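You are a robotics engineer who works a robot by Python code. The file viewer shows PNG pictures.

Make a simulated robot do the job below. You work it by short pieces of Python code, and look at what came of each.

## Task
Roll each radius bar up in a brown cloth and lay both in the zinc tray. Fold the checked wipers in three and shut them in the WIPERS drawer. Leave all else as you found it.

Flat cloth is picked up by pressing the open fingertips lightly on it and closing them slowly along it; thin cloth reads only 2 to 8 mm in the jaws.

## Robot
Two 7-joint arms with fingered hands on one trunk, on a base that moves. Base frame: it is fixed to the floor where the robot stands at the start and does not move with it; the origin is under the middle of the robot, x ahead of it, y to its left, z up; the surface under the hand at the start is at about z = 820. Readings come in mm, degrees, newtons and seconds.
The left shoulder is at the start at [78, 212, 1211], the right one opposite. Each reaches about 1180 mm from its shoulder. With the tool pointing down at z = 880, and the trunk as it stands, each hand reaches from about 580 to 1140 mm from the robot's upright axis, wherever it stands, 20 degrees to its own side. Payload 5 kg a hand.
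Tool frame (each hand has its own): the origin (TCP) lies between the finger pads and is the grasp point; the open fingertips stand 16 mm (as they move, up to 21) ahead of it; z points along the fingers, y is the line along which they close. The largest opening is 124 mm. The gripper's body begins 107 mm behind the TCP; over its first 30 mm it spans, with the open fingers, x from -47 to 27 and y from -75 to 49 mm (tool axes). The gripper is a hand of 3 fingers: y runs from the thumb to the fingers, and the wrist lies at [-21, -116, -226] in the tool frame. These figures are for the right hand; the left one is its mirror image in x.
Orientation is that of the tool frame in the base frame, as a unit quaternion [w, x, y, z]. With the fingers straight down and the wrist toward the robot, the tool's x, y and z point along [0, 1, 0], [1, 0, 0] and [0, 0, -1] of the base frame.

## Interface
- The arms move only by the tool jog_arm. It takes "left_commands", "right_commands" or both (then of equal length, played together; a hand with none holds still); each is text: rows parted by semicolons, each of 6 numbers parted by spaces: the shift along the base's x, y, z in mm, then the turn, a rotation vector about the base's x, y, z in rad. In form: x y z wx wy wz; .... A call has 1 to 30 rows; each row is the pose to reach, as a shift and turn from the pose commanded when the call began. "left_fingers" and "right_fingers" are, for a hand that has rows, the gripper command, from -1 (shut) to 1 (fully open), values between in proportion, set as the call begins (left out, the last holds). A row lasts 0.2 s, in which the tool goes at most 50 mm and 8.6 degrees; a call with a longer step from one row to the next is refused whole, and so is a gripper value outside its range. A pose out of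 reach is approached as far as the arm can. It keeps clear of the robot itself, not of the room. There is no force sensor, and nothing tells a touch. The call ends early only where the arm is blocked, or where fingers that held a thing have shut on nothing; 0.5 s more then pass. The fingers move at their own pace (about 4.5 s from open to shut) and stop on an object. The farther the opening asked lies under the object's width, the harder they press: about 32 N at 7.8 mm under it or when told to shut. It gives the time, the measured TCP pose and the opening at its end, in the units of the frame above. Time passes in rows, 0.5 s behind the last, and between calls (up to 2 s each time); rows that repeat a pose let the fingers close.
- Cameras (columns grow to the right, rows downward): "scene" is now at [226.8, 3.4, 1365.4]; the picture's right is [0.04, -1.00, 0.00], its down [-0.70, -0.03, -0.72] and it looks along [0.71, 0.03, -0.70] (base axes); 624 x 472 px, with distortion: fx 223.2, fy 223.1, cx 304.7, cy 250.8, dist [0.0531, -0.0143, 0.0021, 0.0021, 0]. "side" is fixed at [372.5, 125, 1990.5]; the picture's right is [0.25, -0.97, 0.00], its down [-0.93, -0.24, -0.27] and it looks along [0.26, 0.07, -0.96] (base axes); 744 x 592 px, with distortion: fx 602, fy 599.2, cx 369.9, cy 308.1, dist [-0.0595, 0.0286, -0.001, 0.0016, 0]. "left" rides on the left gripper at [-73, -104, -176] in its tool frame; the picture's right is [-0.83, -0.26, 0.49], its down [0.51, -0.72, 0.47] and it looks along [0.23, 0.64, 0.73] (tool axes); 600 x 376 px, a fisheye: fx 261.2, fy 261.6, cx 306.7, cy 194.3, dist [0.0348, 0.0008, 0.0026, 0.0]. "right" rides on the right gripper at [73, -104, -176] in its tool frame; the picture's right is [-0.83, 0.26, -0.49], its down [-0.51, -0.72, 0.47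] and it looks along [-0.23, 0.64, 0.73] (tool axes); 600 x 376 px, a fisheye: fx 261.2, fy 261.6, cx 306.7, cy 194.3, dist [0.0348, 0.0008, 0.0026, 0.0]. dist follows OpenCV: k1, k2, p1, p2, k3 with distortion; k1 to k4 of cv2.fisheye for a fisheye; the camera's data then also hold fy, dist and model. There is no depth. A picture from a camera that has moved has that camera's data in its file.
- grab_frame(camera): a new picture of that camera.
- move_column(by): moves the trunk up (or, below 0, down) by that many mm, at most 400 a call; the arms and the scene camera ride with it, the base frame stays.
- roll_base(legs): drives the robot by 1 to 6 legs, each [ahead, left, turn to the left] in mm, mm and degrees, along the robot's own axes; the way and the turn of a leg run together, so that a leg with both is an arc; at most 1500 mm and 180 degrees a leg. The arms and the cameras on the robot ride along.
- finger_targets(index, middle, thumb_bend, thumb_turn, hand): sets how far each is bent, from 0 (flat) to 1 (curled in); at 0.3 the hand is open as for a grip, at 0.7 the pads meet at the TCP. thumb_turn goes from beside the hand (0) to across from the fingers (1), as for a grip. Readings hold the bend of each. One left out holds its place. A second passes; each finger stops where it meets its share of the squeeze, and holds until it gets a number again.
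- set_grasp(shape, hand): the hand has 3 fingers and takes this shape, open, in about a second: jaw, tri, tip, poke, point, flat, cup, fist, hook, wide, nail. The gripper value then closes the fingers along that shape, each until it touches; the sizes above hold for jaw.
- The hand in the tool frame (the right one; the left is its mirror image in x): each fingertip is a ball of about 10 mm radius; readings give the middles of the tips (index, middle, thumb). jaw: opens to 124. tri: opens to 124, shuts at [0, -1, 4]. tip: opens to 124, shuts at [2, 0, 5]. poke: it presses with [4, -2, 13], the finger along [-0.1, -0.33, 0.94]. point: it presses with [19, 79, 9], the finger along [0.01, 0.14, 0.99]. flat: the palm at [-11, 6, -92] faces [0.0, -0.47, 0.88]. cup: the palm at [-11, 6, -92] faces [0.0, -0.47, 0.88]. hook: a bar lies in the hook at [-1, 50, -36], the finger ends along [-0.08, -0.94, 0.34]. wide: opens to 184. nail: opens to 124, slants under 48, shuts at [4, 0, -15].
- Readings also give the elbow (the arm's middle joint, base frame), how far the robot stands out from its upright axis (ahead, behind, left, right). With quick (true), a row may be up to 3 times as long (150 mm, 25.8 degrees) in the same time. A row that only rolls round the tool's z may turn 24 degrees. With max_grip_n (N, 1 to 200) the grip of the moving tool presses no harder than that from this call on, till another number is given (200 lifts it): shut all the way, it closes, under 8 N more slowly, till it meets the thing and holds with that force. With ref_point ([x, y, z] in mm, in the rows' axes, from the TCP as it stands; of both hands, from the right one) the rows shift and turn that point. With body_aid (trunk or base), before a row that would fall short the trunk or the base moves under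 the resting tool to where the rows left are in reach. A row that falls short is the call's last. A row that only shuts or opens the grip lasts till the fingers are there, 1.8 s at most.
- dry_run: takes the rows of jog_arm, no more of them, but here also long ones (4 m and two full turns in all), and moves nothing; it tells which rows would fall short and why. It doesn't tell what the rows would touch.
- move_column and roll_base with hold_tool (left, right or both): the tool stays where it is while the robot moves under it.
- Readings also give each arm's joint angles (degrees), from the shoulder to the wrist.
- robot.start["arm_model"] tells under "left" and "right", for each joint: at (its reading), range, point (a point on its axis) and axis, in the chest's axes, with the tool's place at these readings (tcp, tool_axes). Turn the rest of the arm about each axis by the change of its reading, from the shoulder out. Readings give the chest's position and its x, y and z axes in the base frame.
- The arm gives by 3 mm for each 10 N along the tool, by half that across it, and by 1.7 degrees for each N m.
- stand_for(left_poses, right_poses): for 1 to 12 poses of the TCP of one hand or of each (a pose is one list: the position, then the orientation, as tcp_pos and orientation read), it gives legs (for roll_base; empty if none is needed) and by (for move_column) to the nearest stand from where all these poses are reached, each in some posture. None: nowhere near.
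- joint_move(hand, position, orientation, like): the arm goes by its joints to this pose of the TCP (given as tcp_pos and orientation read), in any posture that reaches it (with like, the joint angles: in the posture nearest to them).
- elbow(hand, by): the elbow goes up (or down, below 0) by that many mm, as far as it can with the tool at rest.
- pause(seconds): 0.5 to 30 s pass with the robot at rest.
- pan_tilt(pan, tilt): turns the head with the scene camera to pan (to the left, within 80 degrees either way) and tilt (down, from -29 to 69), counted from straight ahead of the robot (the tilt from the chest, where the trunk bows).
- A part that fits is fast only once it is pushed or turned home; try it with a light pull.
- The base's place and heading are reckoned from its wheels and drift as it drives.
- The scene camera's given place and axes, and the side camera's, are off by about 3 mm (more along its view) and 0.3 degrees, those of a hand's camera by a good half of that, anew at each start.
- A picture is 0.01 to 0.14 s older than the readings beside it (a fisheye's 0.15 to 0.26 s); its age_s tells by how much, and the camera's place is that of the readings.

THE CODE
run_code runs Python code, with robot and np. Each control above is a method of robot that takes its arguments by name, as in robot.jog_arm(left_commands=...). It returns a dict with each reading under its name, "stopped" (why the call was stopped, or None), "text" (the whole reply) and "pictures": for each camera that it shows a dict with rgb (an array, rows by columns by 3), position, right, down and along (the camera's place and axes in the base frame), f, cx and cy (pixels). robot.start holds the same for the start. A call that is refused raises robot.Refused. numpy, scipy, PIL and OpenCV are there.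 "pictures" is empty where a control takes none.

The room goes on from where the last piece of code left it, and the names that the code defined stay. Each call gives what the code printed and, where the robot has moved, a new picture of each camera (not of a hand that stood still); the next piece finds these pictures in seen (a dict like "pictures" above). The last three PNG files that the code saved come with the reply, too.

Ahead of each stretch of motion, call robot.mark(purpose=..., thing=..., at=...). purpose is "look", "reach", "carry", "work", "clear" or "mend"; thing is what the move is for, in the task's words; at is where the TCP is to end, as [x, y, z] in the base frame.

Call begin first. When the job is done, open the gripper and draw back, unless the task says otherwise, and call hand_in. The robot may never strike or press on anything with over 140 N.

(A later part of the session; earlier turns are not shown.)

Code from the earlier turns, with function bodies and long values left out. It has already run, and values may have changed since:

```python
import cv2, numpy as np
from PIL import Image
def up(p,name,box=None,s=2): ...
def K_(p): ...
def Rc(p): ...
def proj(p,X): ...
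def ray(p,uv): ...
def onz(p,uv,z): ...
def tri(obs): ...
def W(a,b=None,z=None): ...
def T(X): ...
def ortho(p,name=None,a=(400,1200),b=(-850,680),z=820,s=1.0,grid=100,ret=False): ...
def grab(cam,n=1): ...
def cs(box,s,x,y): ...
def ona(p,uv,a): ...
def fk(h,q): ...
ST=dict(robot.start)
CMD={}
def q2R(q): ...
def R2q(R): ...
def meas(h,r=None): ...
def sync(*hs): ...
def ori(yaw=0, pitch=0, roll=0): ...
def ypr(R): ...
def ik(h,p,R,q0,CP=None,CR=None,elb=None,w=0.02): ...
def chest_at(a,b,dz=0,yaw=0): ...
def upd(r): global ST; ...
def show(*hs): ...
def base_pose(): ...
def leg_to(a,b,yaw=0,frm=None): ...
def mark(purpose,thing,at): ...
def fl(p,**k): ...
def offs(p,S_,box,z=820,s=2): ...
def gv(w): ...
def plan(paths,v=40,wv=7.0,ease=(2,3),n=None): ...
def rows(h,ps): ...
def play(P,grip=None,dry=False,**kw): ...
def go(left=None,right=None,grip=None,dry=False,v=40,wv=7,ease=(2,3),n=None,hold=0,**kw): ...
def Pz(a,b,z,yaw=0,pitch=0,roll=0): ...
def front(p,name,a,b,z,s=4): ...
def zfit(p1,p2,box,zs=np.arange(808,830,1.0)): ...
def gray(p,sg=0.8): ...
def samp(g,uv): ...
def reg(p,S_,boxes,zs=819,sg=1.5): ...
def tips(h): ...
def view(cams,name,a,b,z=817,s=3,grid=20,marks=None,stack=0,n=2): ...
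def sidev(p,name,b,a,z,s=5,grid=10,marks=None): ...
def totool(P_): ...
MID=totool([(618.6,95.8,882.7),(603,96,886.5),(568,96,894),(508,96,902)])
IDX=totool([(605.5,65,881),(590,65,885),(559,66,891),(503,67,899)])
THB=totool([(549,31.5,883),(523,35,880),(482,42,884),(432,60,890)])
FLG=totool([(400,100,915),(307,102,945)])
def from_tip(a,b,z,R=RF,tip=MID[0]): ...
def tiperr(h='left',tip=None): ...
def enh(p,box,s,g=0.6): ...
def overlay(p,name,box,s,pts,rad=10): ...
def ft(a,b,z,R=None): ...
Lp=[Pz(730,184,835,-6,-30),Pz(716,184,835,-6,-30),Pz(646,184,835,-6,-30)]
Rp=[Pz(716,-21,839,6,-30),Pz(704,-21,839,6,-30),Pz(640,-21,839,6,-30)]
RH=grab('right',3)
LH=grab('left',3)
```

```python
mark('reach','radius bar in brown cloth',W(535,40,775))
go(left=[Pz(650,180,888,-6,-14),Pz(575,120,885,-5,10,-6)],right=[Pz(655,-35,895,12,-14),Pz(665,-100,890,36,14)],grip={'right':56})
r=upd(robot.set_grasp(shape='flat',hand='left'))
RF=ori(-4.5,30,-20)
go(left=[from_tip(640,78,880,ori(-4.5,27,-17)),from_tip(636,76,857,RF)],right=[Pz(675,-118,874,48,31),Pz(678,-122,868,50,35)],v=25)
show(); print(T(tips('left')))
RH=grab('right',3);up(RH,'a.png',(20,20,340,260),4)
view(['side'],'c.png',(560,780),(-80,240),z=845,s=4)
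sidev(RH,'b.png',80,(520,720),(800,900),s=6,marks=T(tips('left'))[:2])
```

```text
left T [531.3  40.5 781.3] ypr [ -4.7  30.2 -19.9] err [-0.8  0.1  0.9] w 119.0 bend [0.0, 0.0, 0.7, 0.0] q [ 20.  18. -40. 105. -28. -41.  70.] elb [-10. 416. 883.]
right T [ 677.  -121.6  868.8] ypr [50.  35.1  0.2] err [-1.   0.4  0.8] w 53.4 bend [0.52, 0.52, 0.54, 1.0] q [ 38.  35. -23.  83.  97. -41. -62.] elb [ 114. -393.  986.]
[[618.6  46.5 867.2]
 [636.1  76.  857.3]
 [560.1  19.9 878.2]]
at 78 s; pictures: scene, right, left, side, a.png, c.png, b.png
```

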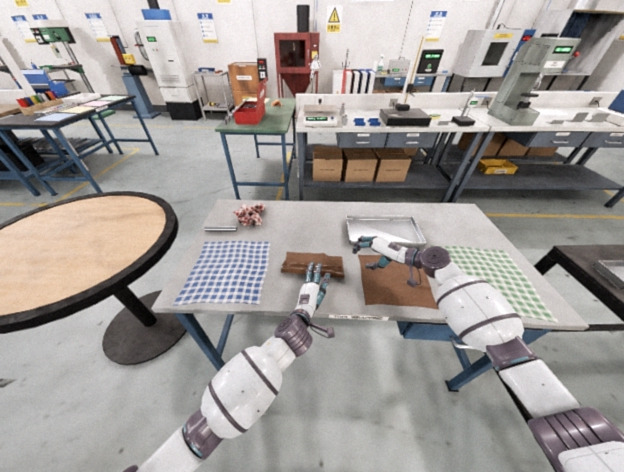

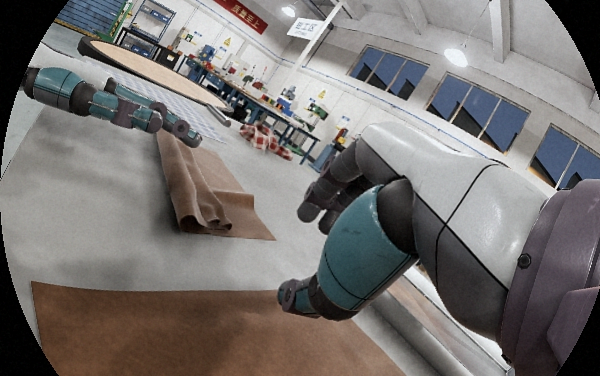

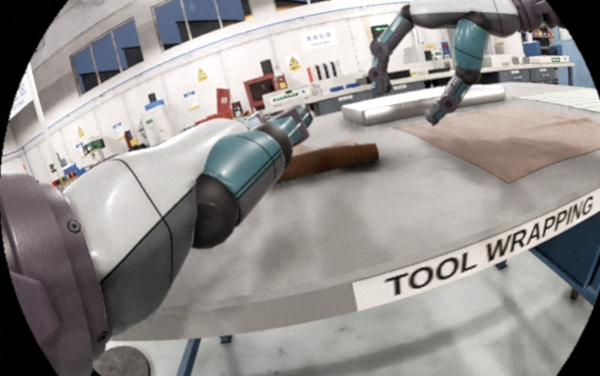

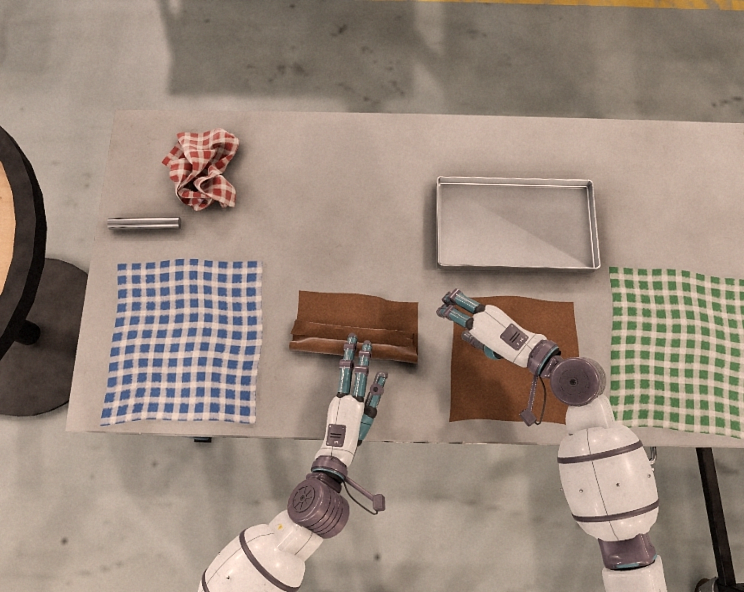

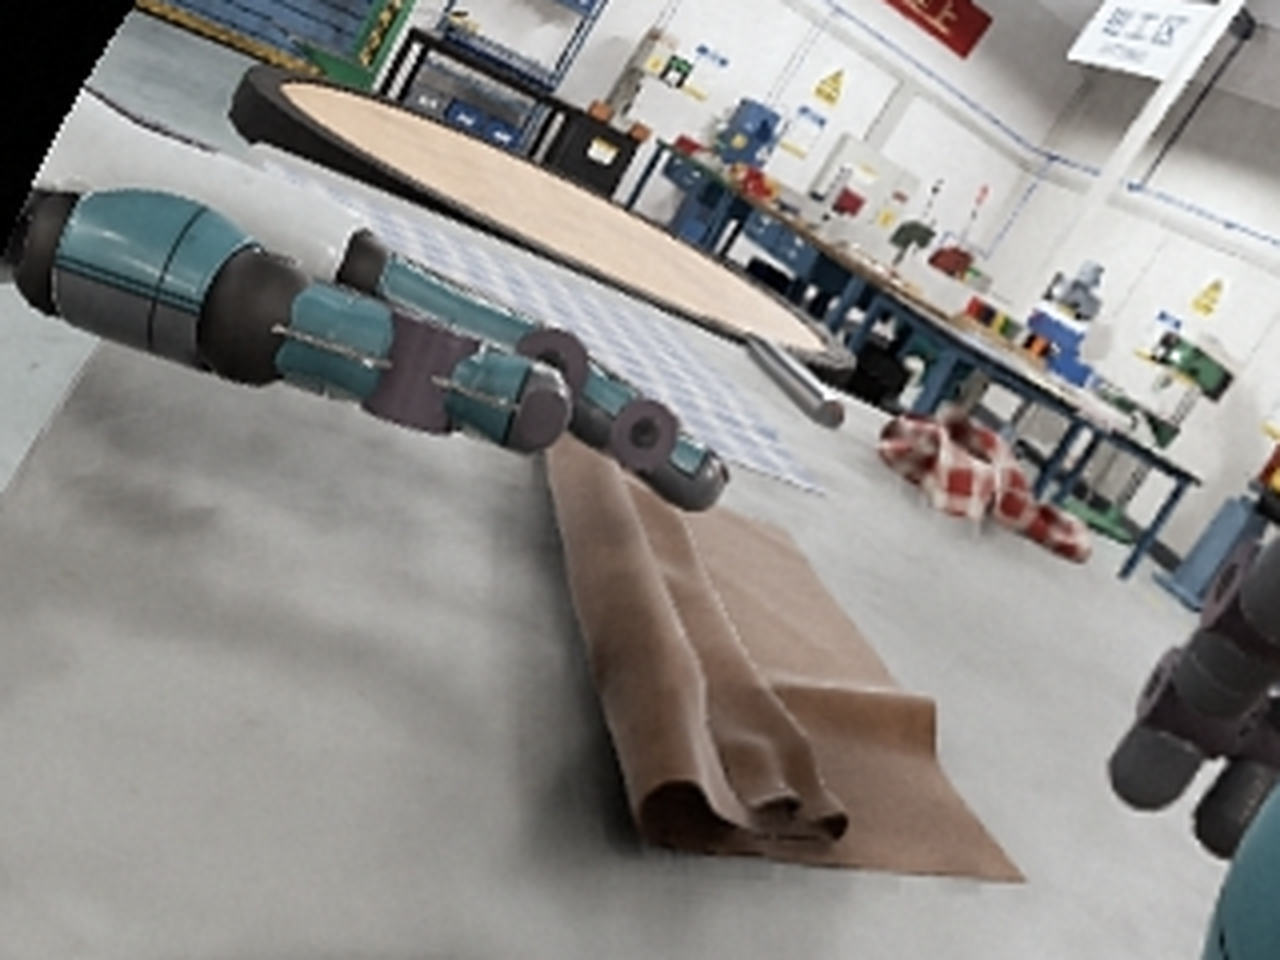

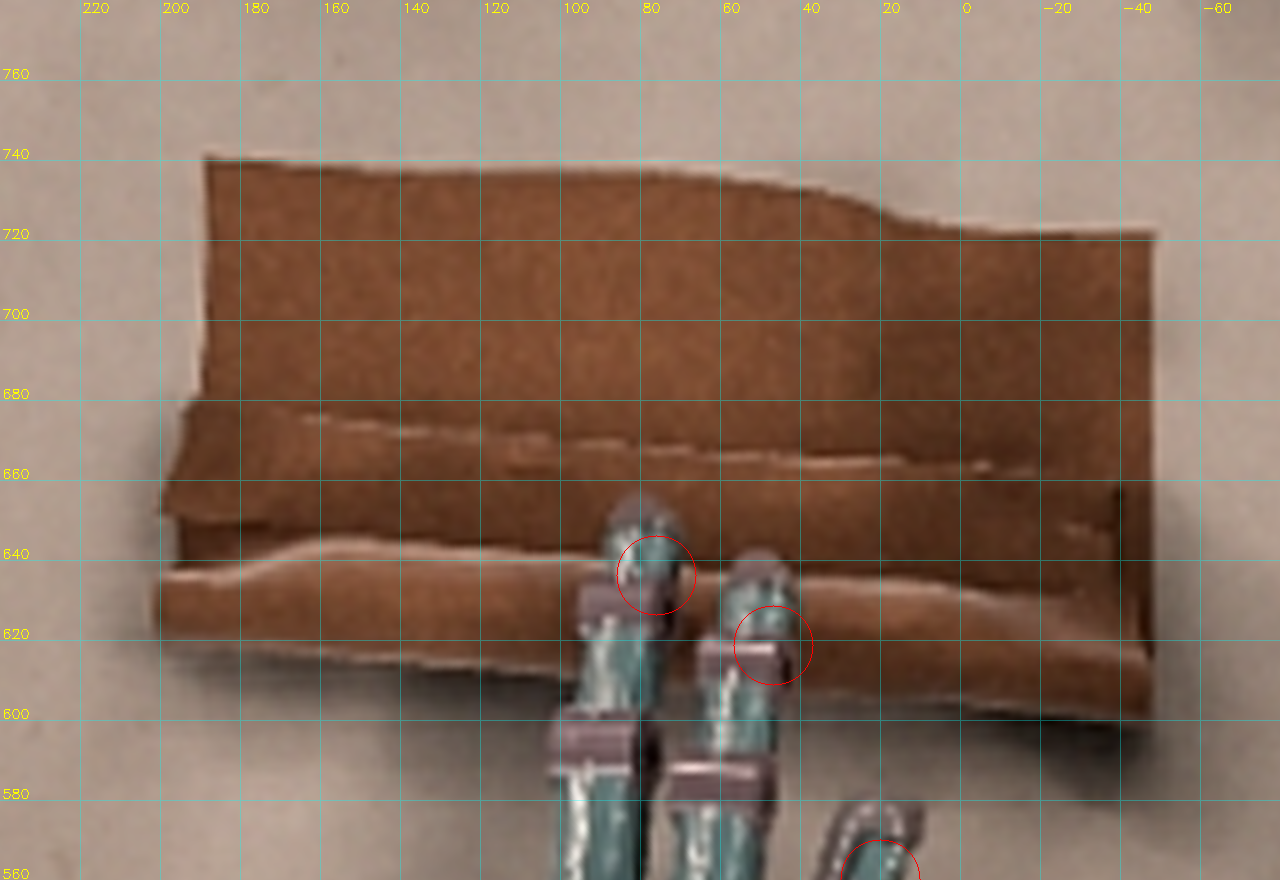

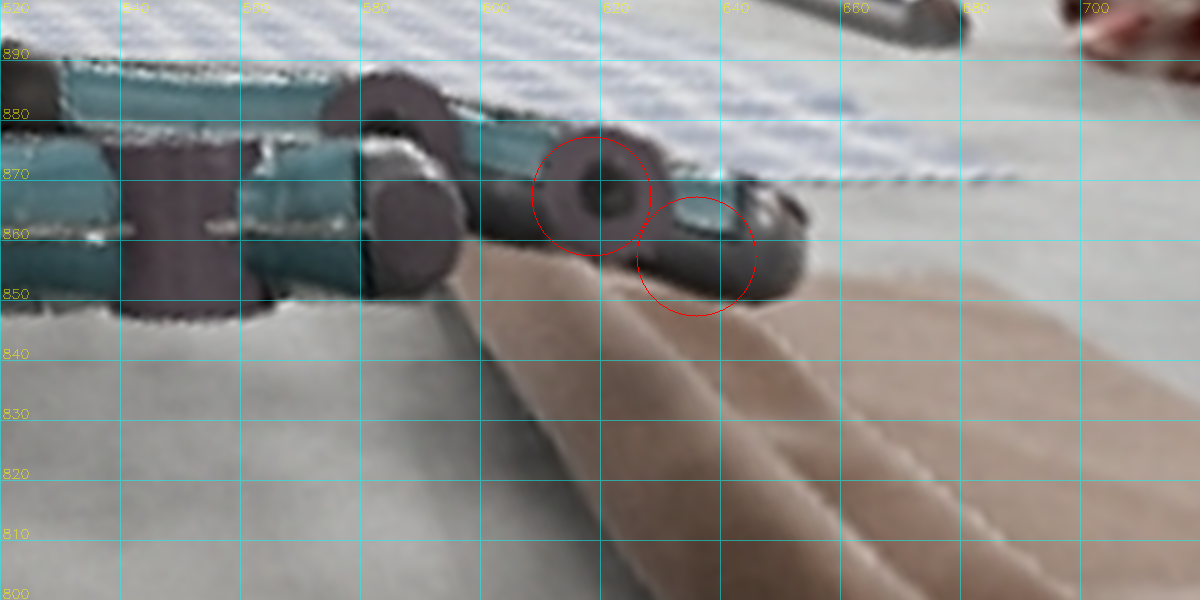

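```python
mark('work','radius bar in brown cloth',from_tip(744,67,838,RF)[0])
go(left=[from_tip(636,76,846,RF)],n=3)
show('left'); print(tiperr())
view(['side'],'c.png',(560,780),(-80,240),z=845,s=4)
```

```text
left T [532.3  40.5 770.7] ypr [ -4.7  30.2 -19.9] err [0.1 0.1 1.3] w 119.0 bend [0.0, 0.0, 0.7, 0.0] q [ 20.  18. -40. 104. -29. -40.  72.] elb [-10. 414. 883.]
(array([635.9,  75.8, 847.6]), array([-0.1, -0.2,  1.6]))
at 79 s; pictures: scene, left, side, c.png
```

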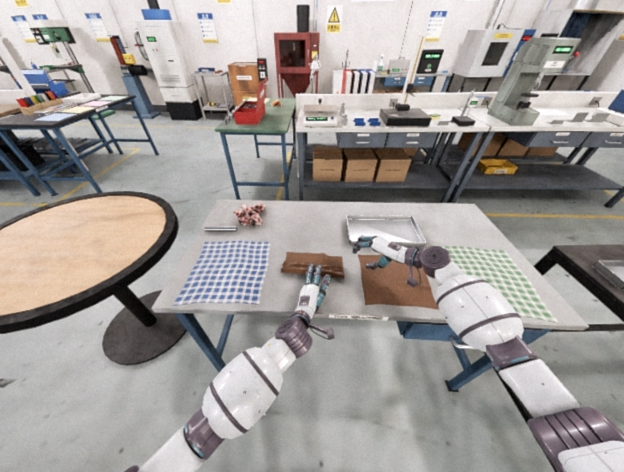

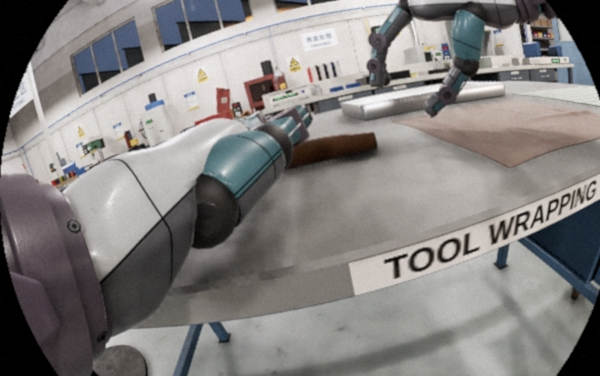

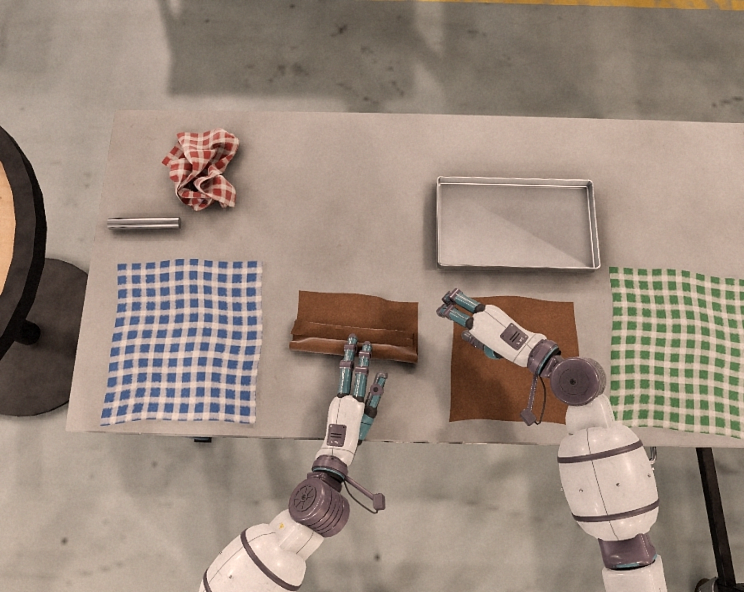

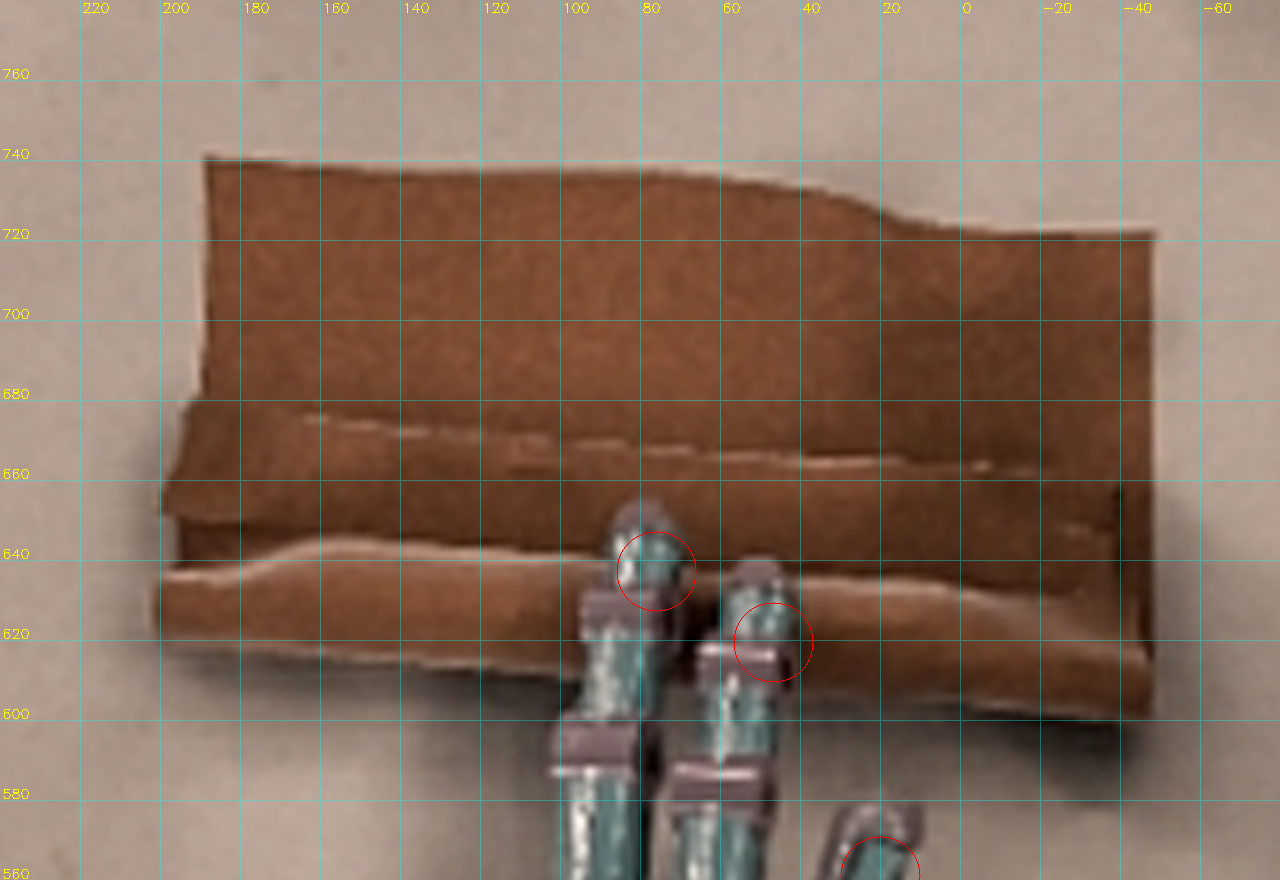

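```python
go(left=[from_tip(636.5,76,842.5,RF),from_tip(646,75.3,841.8,RF),from_tip(686,72,840,RF)],v=7,ease=(1,1))
show('left'); print(tiperr())
RH=grab('right',2);Image.fromarray(enh(RH,(120,100,320,260),6,.75)).save('a.png')
view(['side'],'c.png',(560,780),(-80,240),z=845,s=4)
```

```text
left T [581.7  36.6 763.6] ypr [ -4.7  30.1 -19.8] err [-0.4  0.2  0.2] w 119.0 bend [0.0, 0.0, 0.7, 0.0] q [ 25.  16. -40.  97. -27. -37.  72.] elb [ 31. 400. 887.]
(array([685.5,  71.6, 840.5]), array([-0.5, -0.4,  0.5]))
at 82 s; pictures: scene, left, side, a.png, c.png
```

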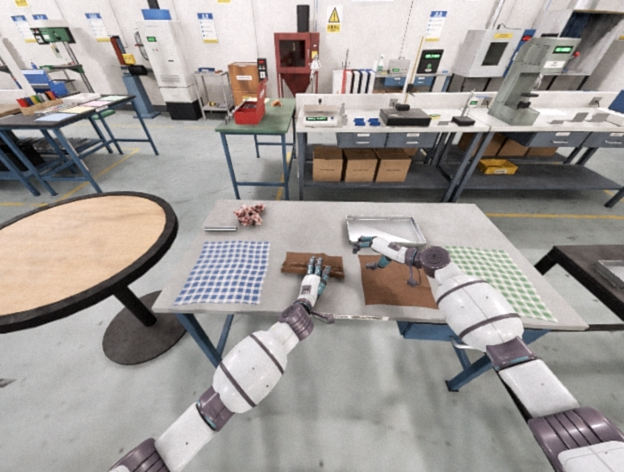

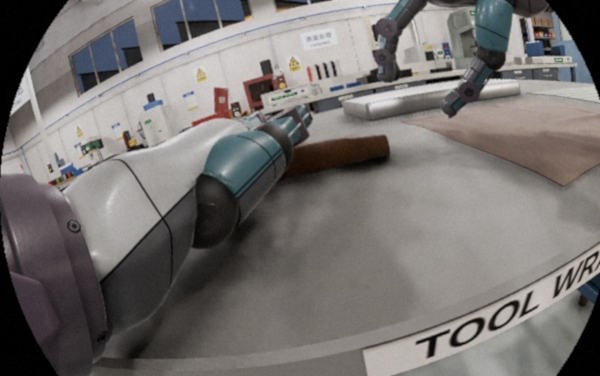

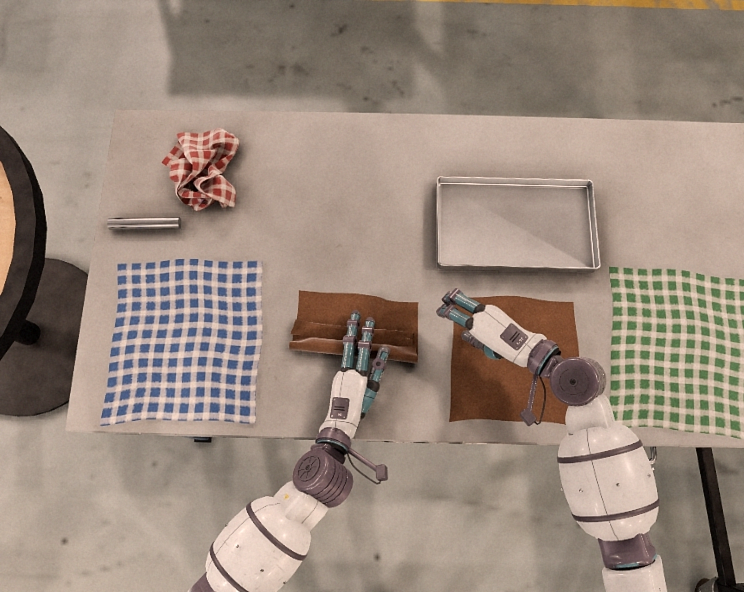

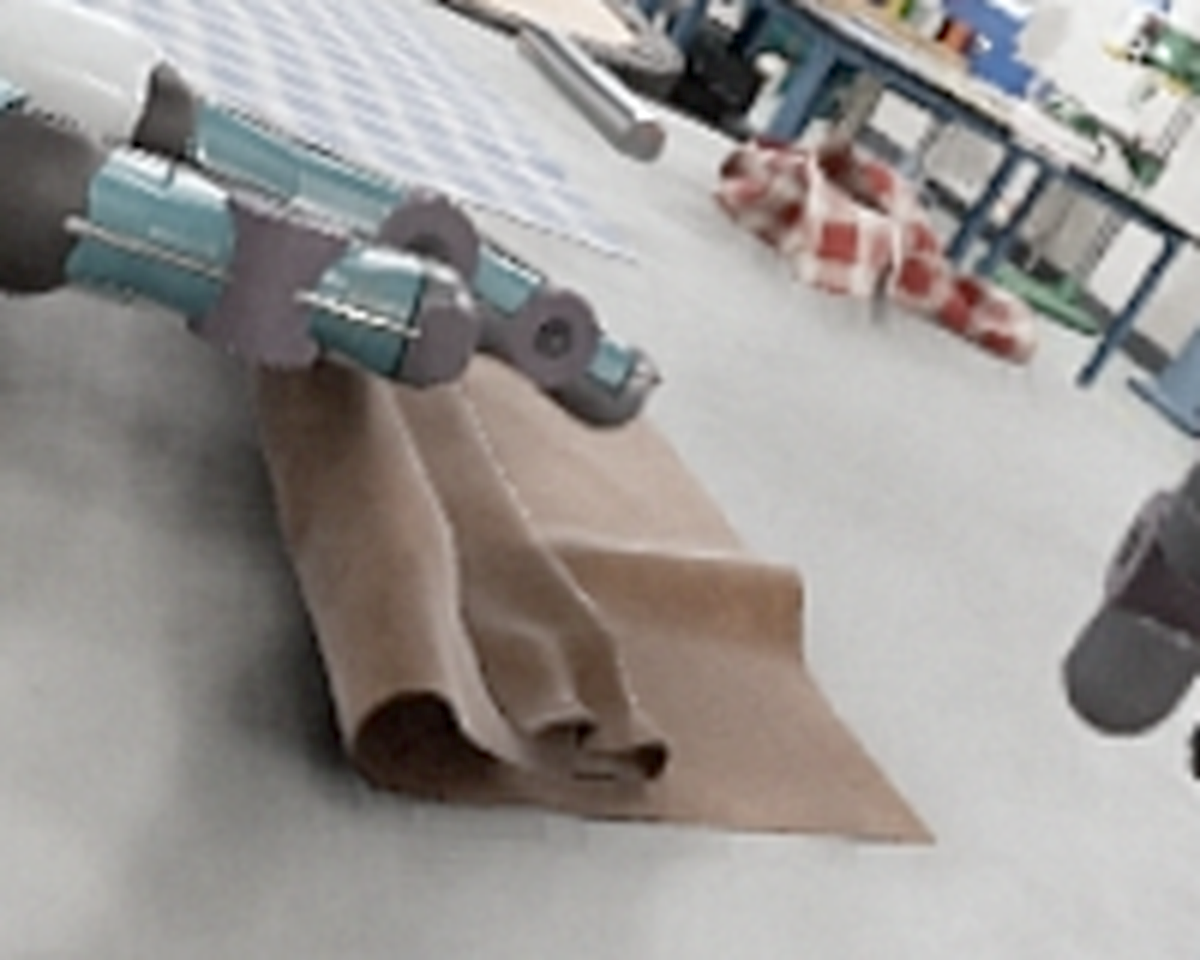

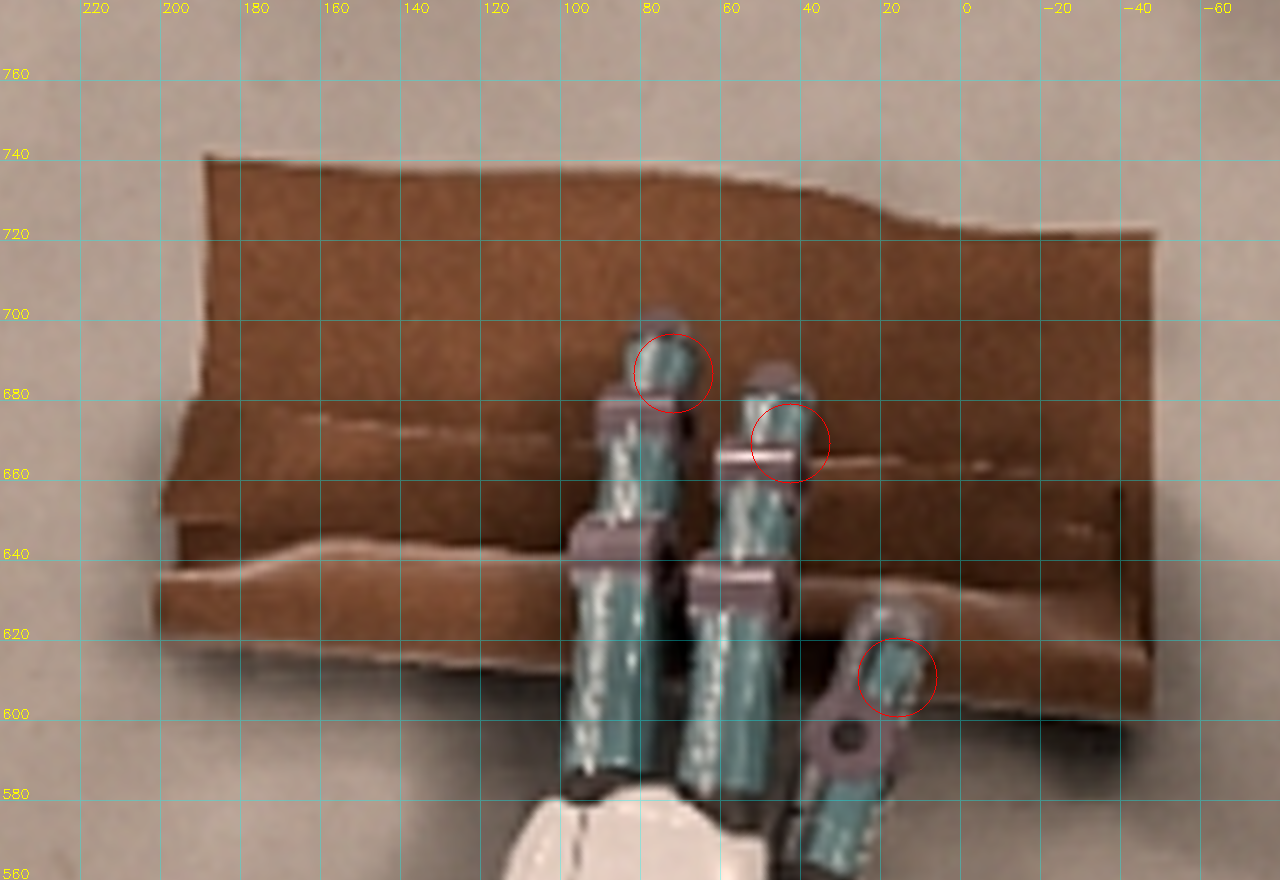

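```python
go(left=[from_tip(660,74,848,RF),from_tip(636,76,849,RF),from_tip(633,76,842,RF)],v=14,ease=(1,1))
print(tiperr())
for i in range(3):
    e=tiperr()[1][2]
    if e>3.5: break
    z=T(CMD['left'][0]+CMD['left'][1]@MID[0])[2]-min(3,4.5-e)
    go(left=[from_tip(633,76,z,RF)],n=1); print(z,tiperr(),ST['left_bend'])
RH=grab('right',2);Image.fromarray(enh(RH,(120,100,320,260),6,.75)).save('a.png')
```

```text
(array([631.9,  75.1, 843.8]), array([-1.1, -0.9,  1.8]))
839.3200933068456 (array([631.4,  75.2, 842.6]), array([-1.6, -0.8,  3.3])) [0.0, 0.0, 0.7, 0.0]
838.1455432065734 (array([631.1,  75.4, 842.9]), array([-1.9, -0.6,  4.7])) [0.0, 0.0, 0.7, 0.0]
at 85 s; pictures: scene, left, side, a.png
```

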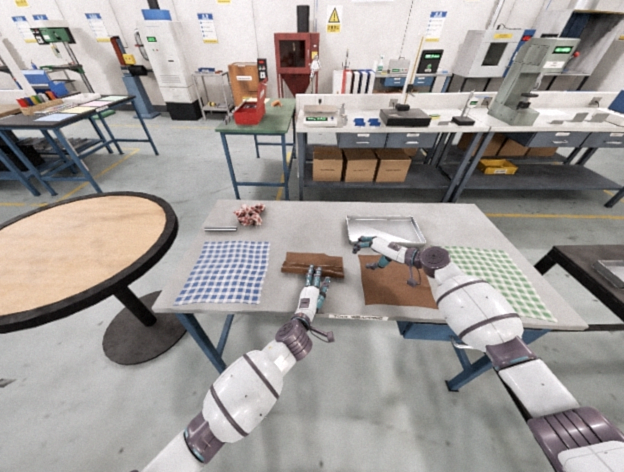

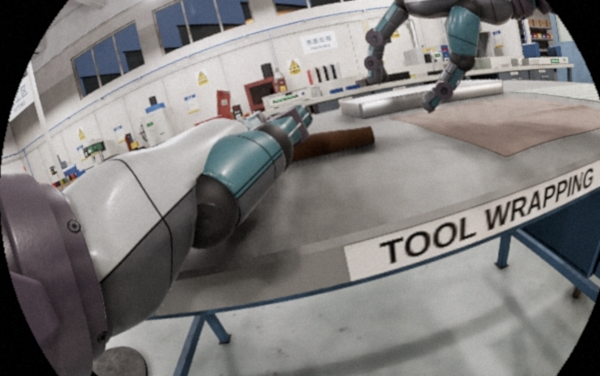

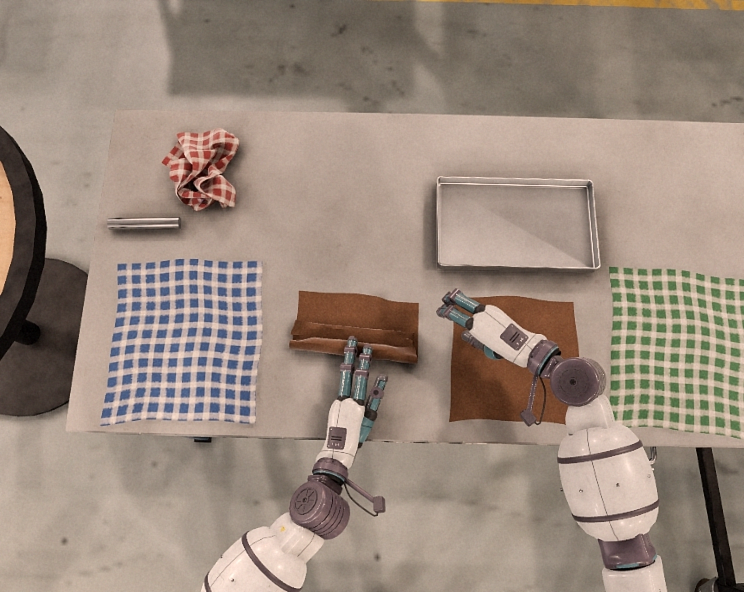

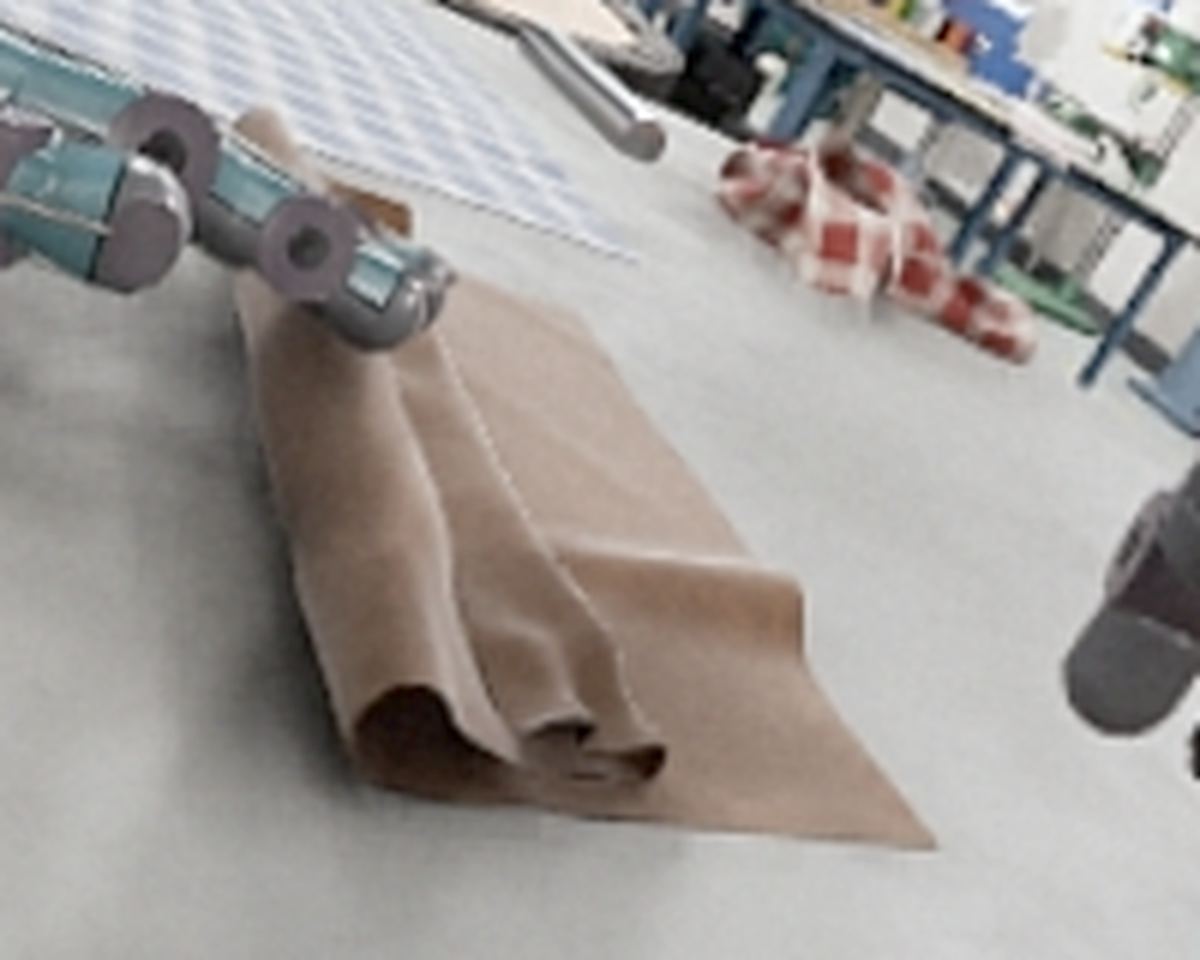

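```python
go(left=[from_tip(683,72,834,RF)],v=7,ease=(1,1))
show('left'); print(tiperr())
RH=grab('right',2);Image.fromarray(enh(RH,(120,100,320,260),6,.75)).save('a.png')
view(['side'],'c.png',(560,780),(-80,240),z=840,s=4)
```

```text
STOPPED: stopped in row 2 (left hand): the arm was blocked; the commanded pose is now the measured one
time_s: 87.5
left_tcp_pos: [510.0, 158.3, 772.0]
left_orientation: [0.303, 0.592, 0.739, 0.103]
left_gripper_width: 119.0
left_shape: flat
left_bend: [0.0, 0.02, 0.7, 0.0]
left_fingertips: [[-17.2, 118.9, -30.1], [16.9, 127.3, -20.4], [-50.1, 68.9, -58.1]]
left_joint angles: [18.8, 17.2, -39.6, 103.5, -33.0, -37.2, 72.5]
left_elbow: [-109.1, 396.0, 881.0]
right_tcp_pos: [687.9, 33.9, 868.9]
right_orientation: [0.069, 0.224, 0.926, 0.294]
right_gripper_width: 53.4
right_shape: jaw
right_bend: [0.52, 0.52, 0.54, 1.0]
right_fingertips: [[7.7, 37.3, 4.9], [-14.8, 37.1, 4.6], [-0.2, -38.7, 3.6]]
right_joint angles: [38.5, 34.6, -22.8, 82.6, 97.0, -41.4, -62.0]
right_elbow: [201.1, -356.9, 985.9]
left joints allow a turn about the tool's z of: [320.0, -170.0]
trunk travel left (down, up): [-526.0, 38.0]
robot x, y, heading: [-123.9, 53.2, 13.0]
stands out: [840.0, 260.0, 420.0, 560.0]
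chest position: [-108.5, 56.0, 1347.4]
chest axes: [[0.9403, 0.2175, -0.2618], [-0.2254, 0.9743, 0.0], [0.2551, 0.0591, 0.9651]]
head pan, tilt: [2.3, 44.3]
stopped in row 2 (left hand): the arm was blocked; the commanded pose is now the measured one
Traceback (most recent call last):
  File "code44", line 2, in <module>
    go(left=[from_tip(683,72,834,RF)],v=7,ease=(1,1))
    ~~^^^^^^^^^^^^^^^^^^^^^^^^^^^^^^^^^^^^^^^^^^^^^^^
  File "code9", line 54, in go
    return play(P,grip,dry,**kw)
  File "code9", line 48, in play
    print(r['text']); sync(*hs); raise RuntimeError('short')
                                 ^^^^^^^^^^^^^^^^^^^^^^^^^^^
RuntimeError: short
at 88 s; pictures: scene, left, side
```

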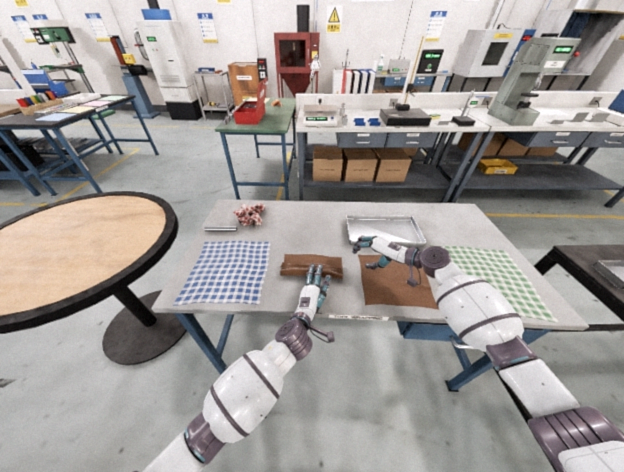

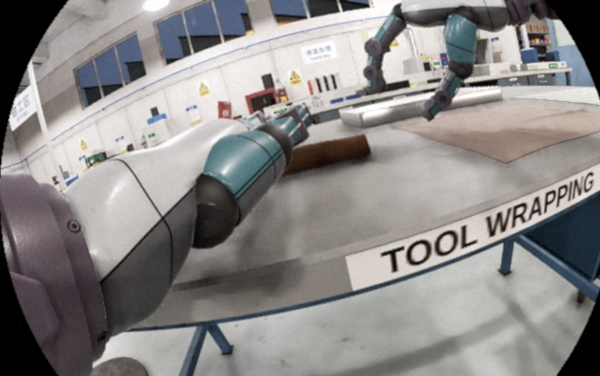

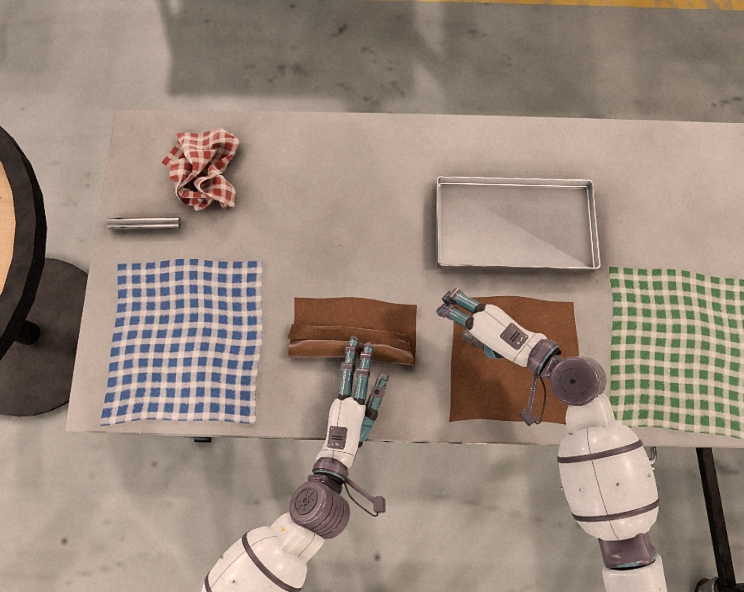

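```python
show('left'); print(tiperr())
p,R=meas('left')
for nm,X in(('mid',MID),('idx',IDX),('thb',THB),('flg',FLG)): print(nm,T(X@R.T+p).round(0).tolist())
RH=grab('right',3);Image.fromarray(enh(RH,(0,30,320,260),4,.75)).save('a.png')
LH=grab('left',3);Image.fromarray(enh(LH,(0,60,420,376),3,.75)).save('b.png')
view(['side'],'c.png',(300,780),(-80,240),z=835,s=2.5)
```

```text
left T [532.5  39.5 772. ] ypr [ -6.   32.8 -19. ] err [0. 0. 0.] w 119.0 bend [0.0, 0.02, 0.7, 0.0] q [ 19.  17. -40. 104. -33. -37.  72.] elb [-17. 410. 881.]
(array([633. ,  73.1, 853.8]), array([-0., -0.,  0.]))
mid [[633.0, 73.0, 854.0], [617.0, 76.0, 856.0], [582.0, 81.0, 860.0], [522.0, 88.0, 863.0]]
idx [[617.0, 44.0, 861.0], [601.0, 47.0, 863.0], [570.0, 52.0, 866.0], [514.0, 60.0, 869.0]]
thb [[558.0, 18.0, 869.0], [532.0, 22.0, 863.0], [492.0, 33.0, 861.0], [444.0, 56.0, 857.0]]
flg [[414.0, 104.0, 865.0], [321.0, 123.0, 884.0]]
at 88 s; pictures: a.png, b.png, c.png
```

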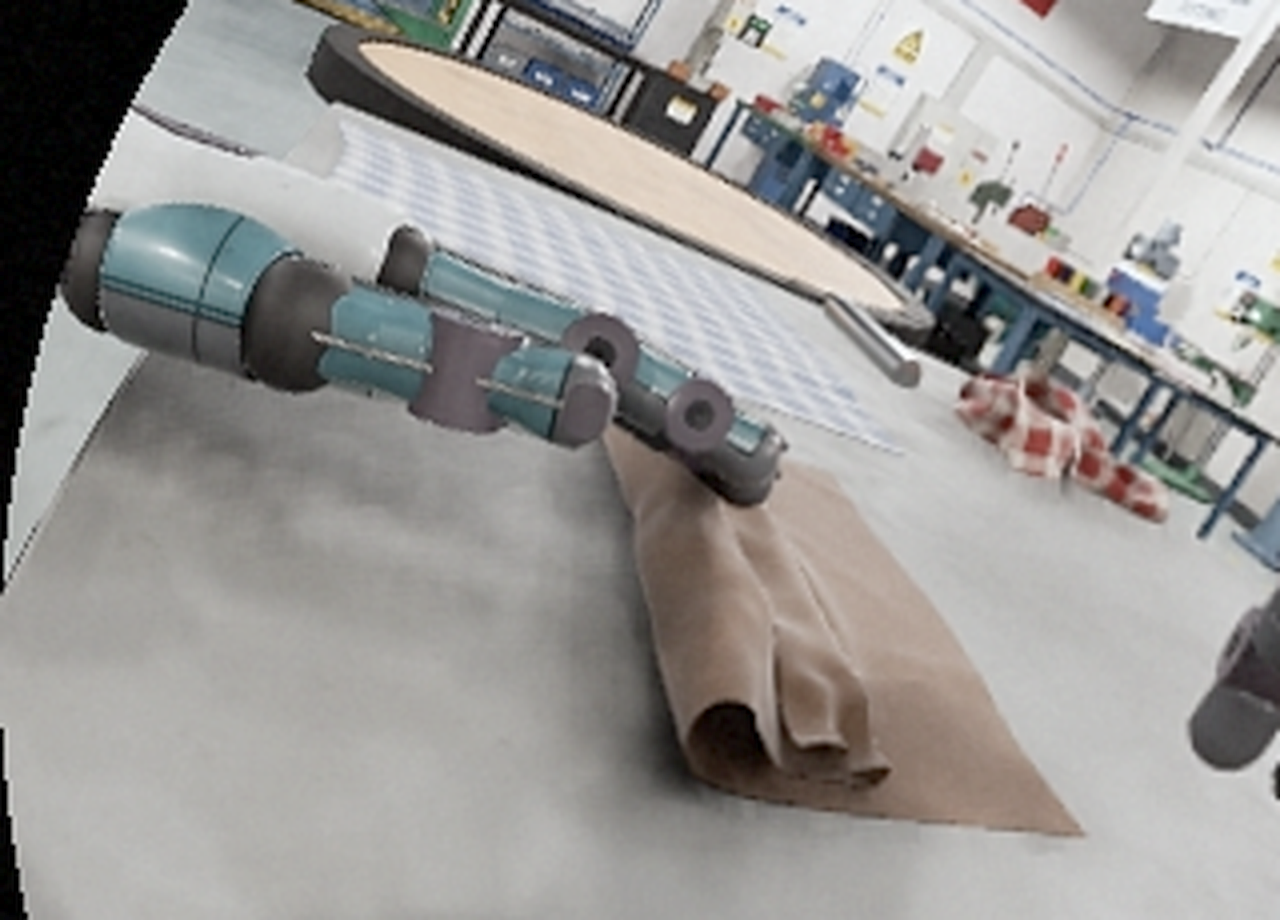

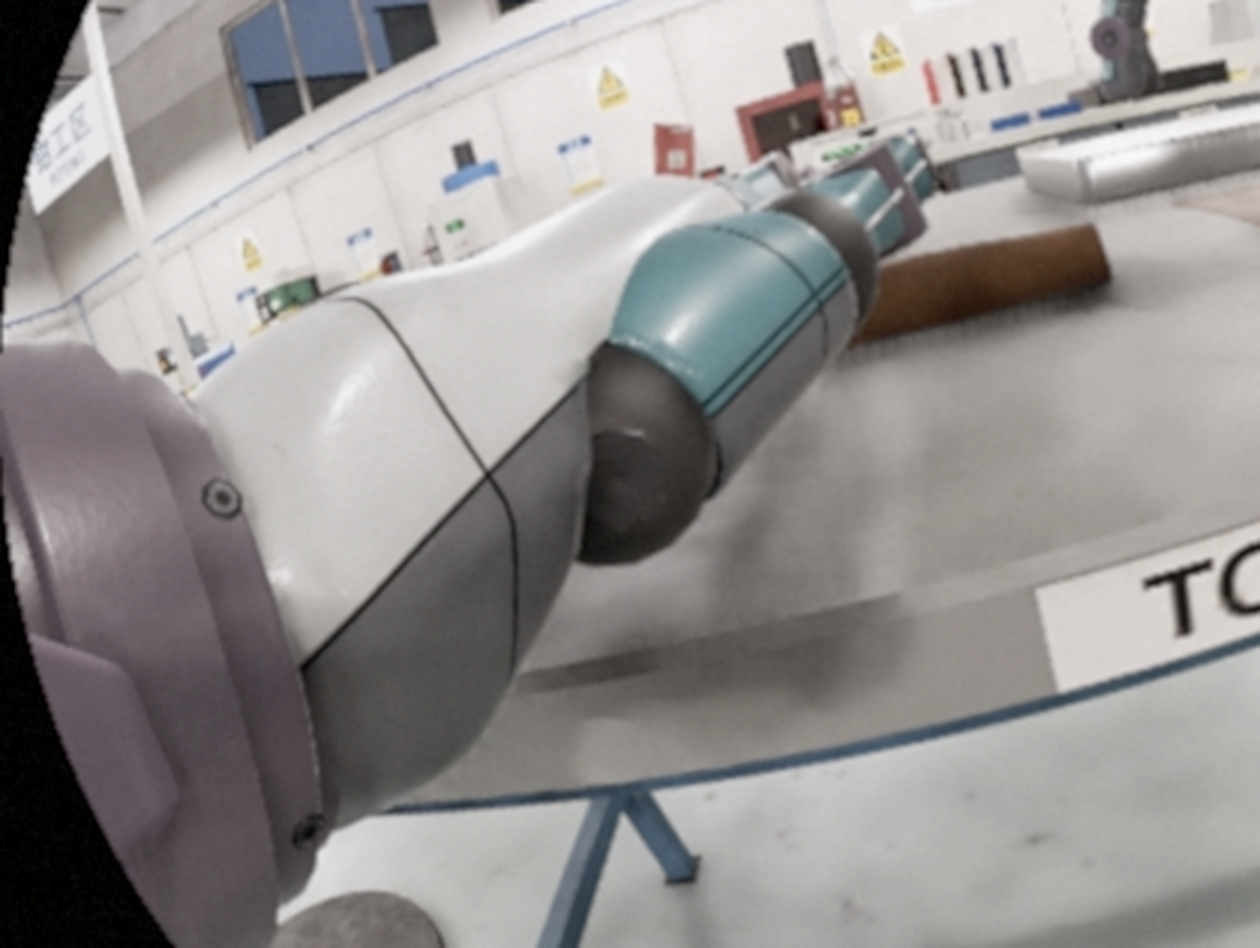

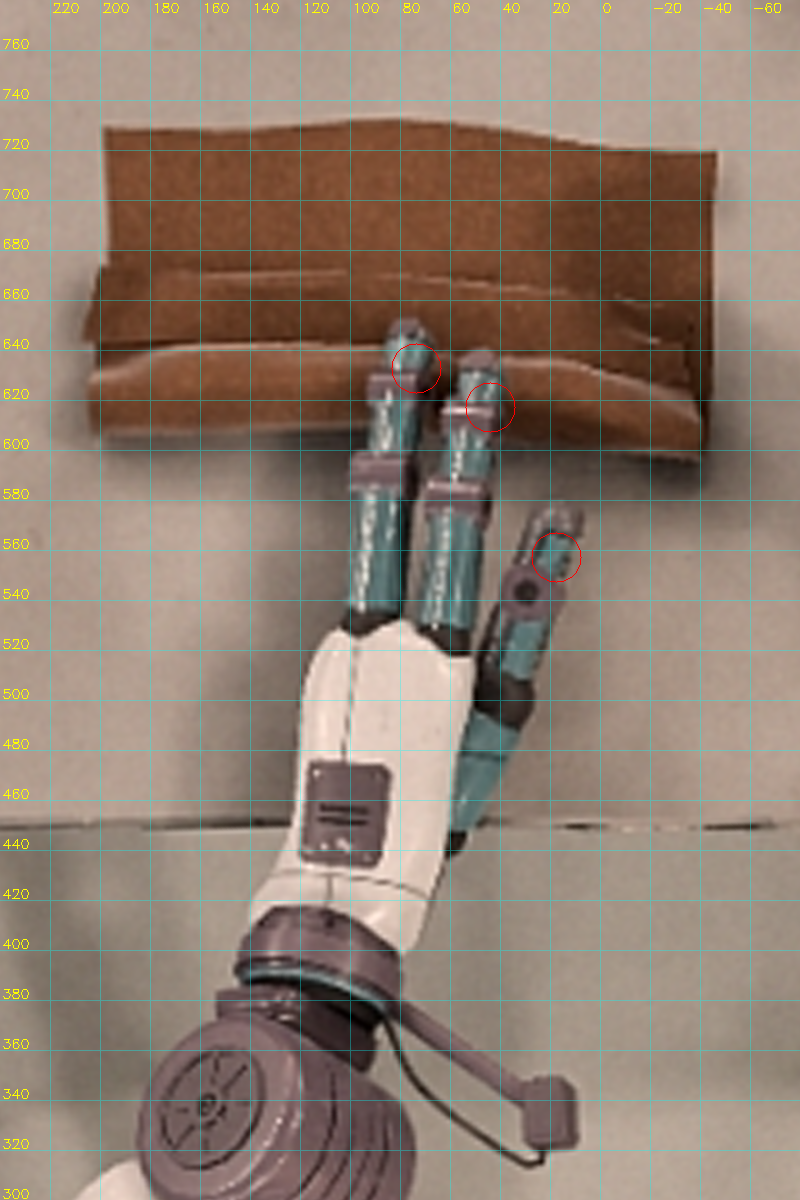

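```python
def frontg(p,a,b,z,s=6):
    im=front(p,None,a,b,z,s).copy()
    for x in np.arange(np.ceil(z[0]/10)*10,z[1],10): r_=int((z[1]-x)*s);cv2.line(im,(0,r_),(im.shape[1],r_),(0,200,200),1);cv2.putText(im,str(int(x)),(2,r_-2),0,.45,(255,255,0),1)
    for x in np.arange(np.ceil(b[0]/20)*20,b[1],20): c=int((b[1]-x)*s);cv2.putText(im,str(int(x)),(c,12),0,.45,(255,255,0),1)
    return im
print(T(LH['position']),T(RH['position']))
i1=frontg(LH,614,(-70,140),(795,875))
i2=sidev(RH,None,-42,(560,770),(800,870),s=6)
i3=sidev(RH,None,80,(560,770),(800,880),s=6,marks=T(tips('left'))[:2])
Image.fromarray(np.vstack([i1,i2,i3])).save('a.png')
```

```text
[345.7  21.6 882.4] [ 501.5 -217.9  953.6]
at 88 s; pictures: a.png
```

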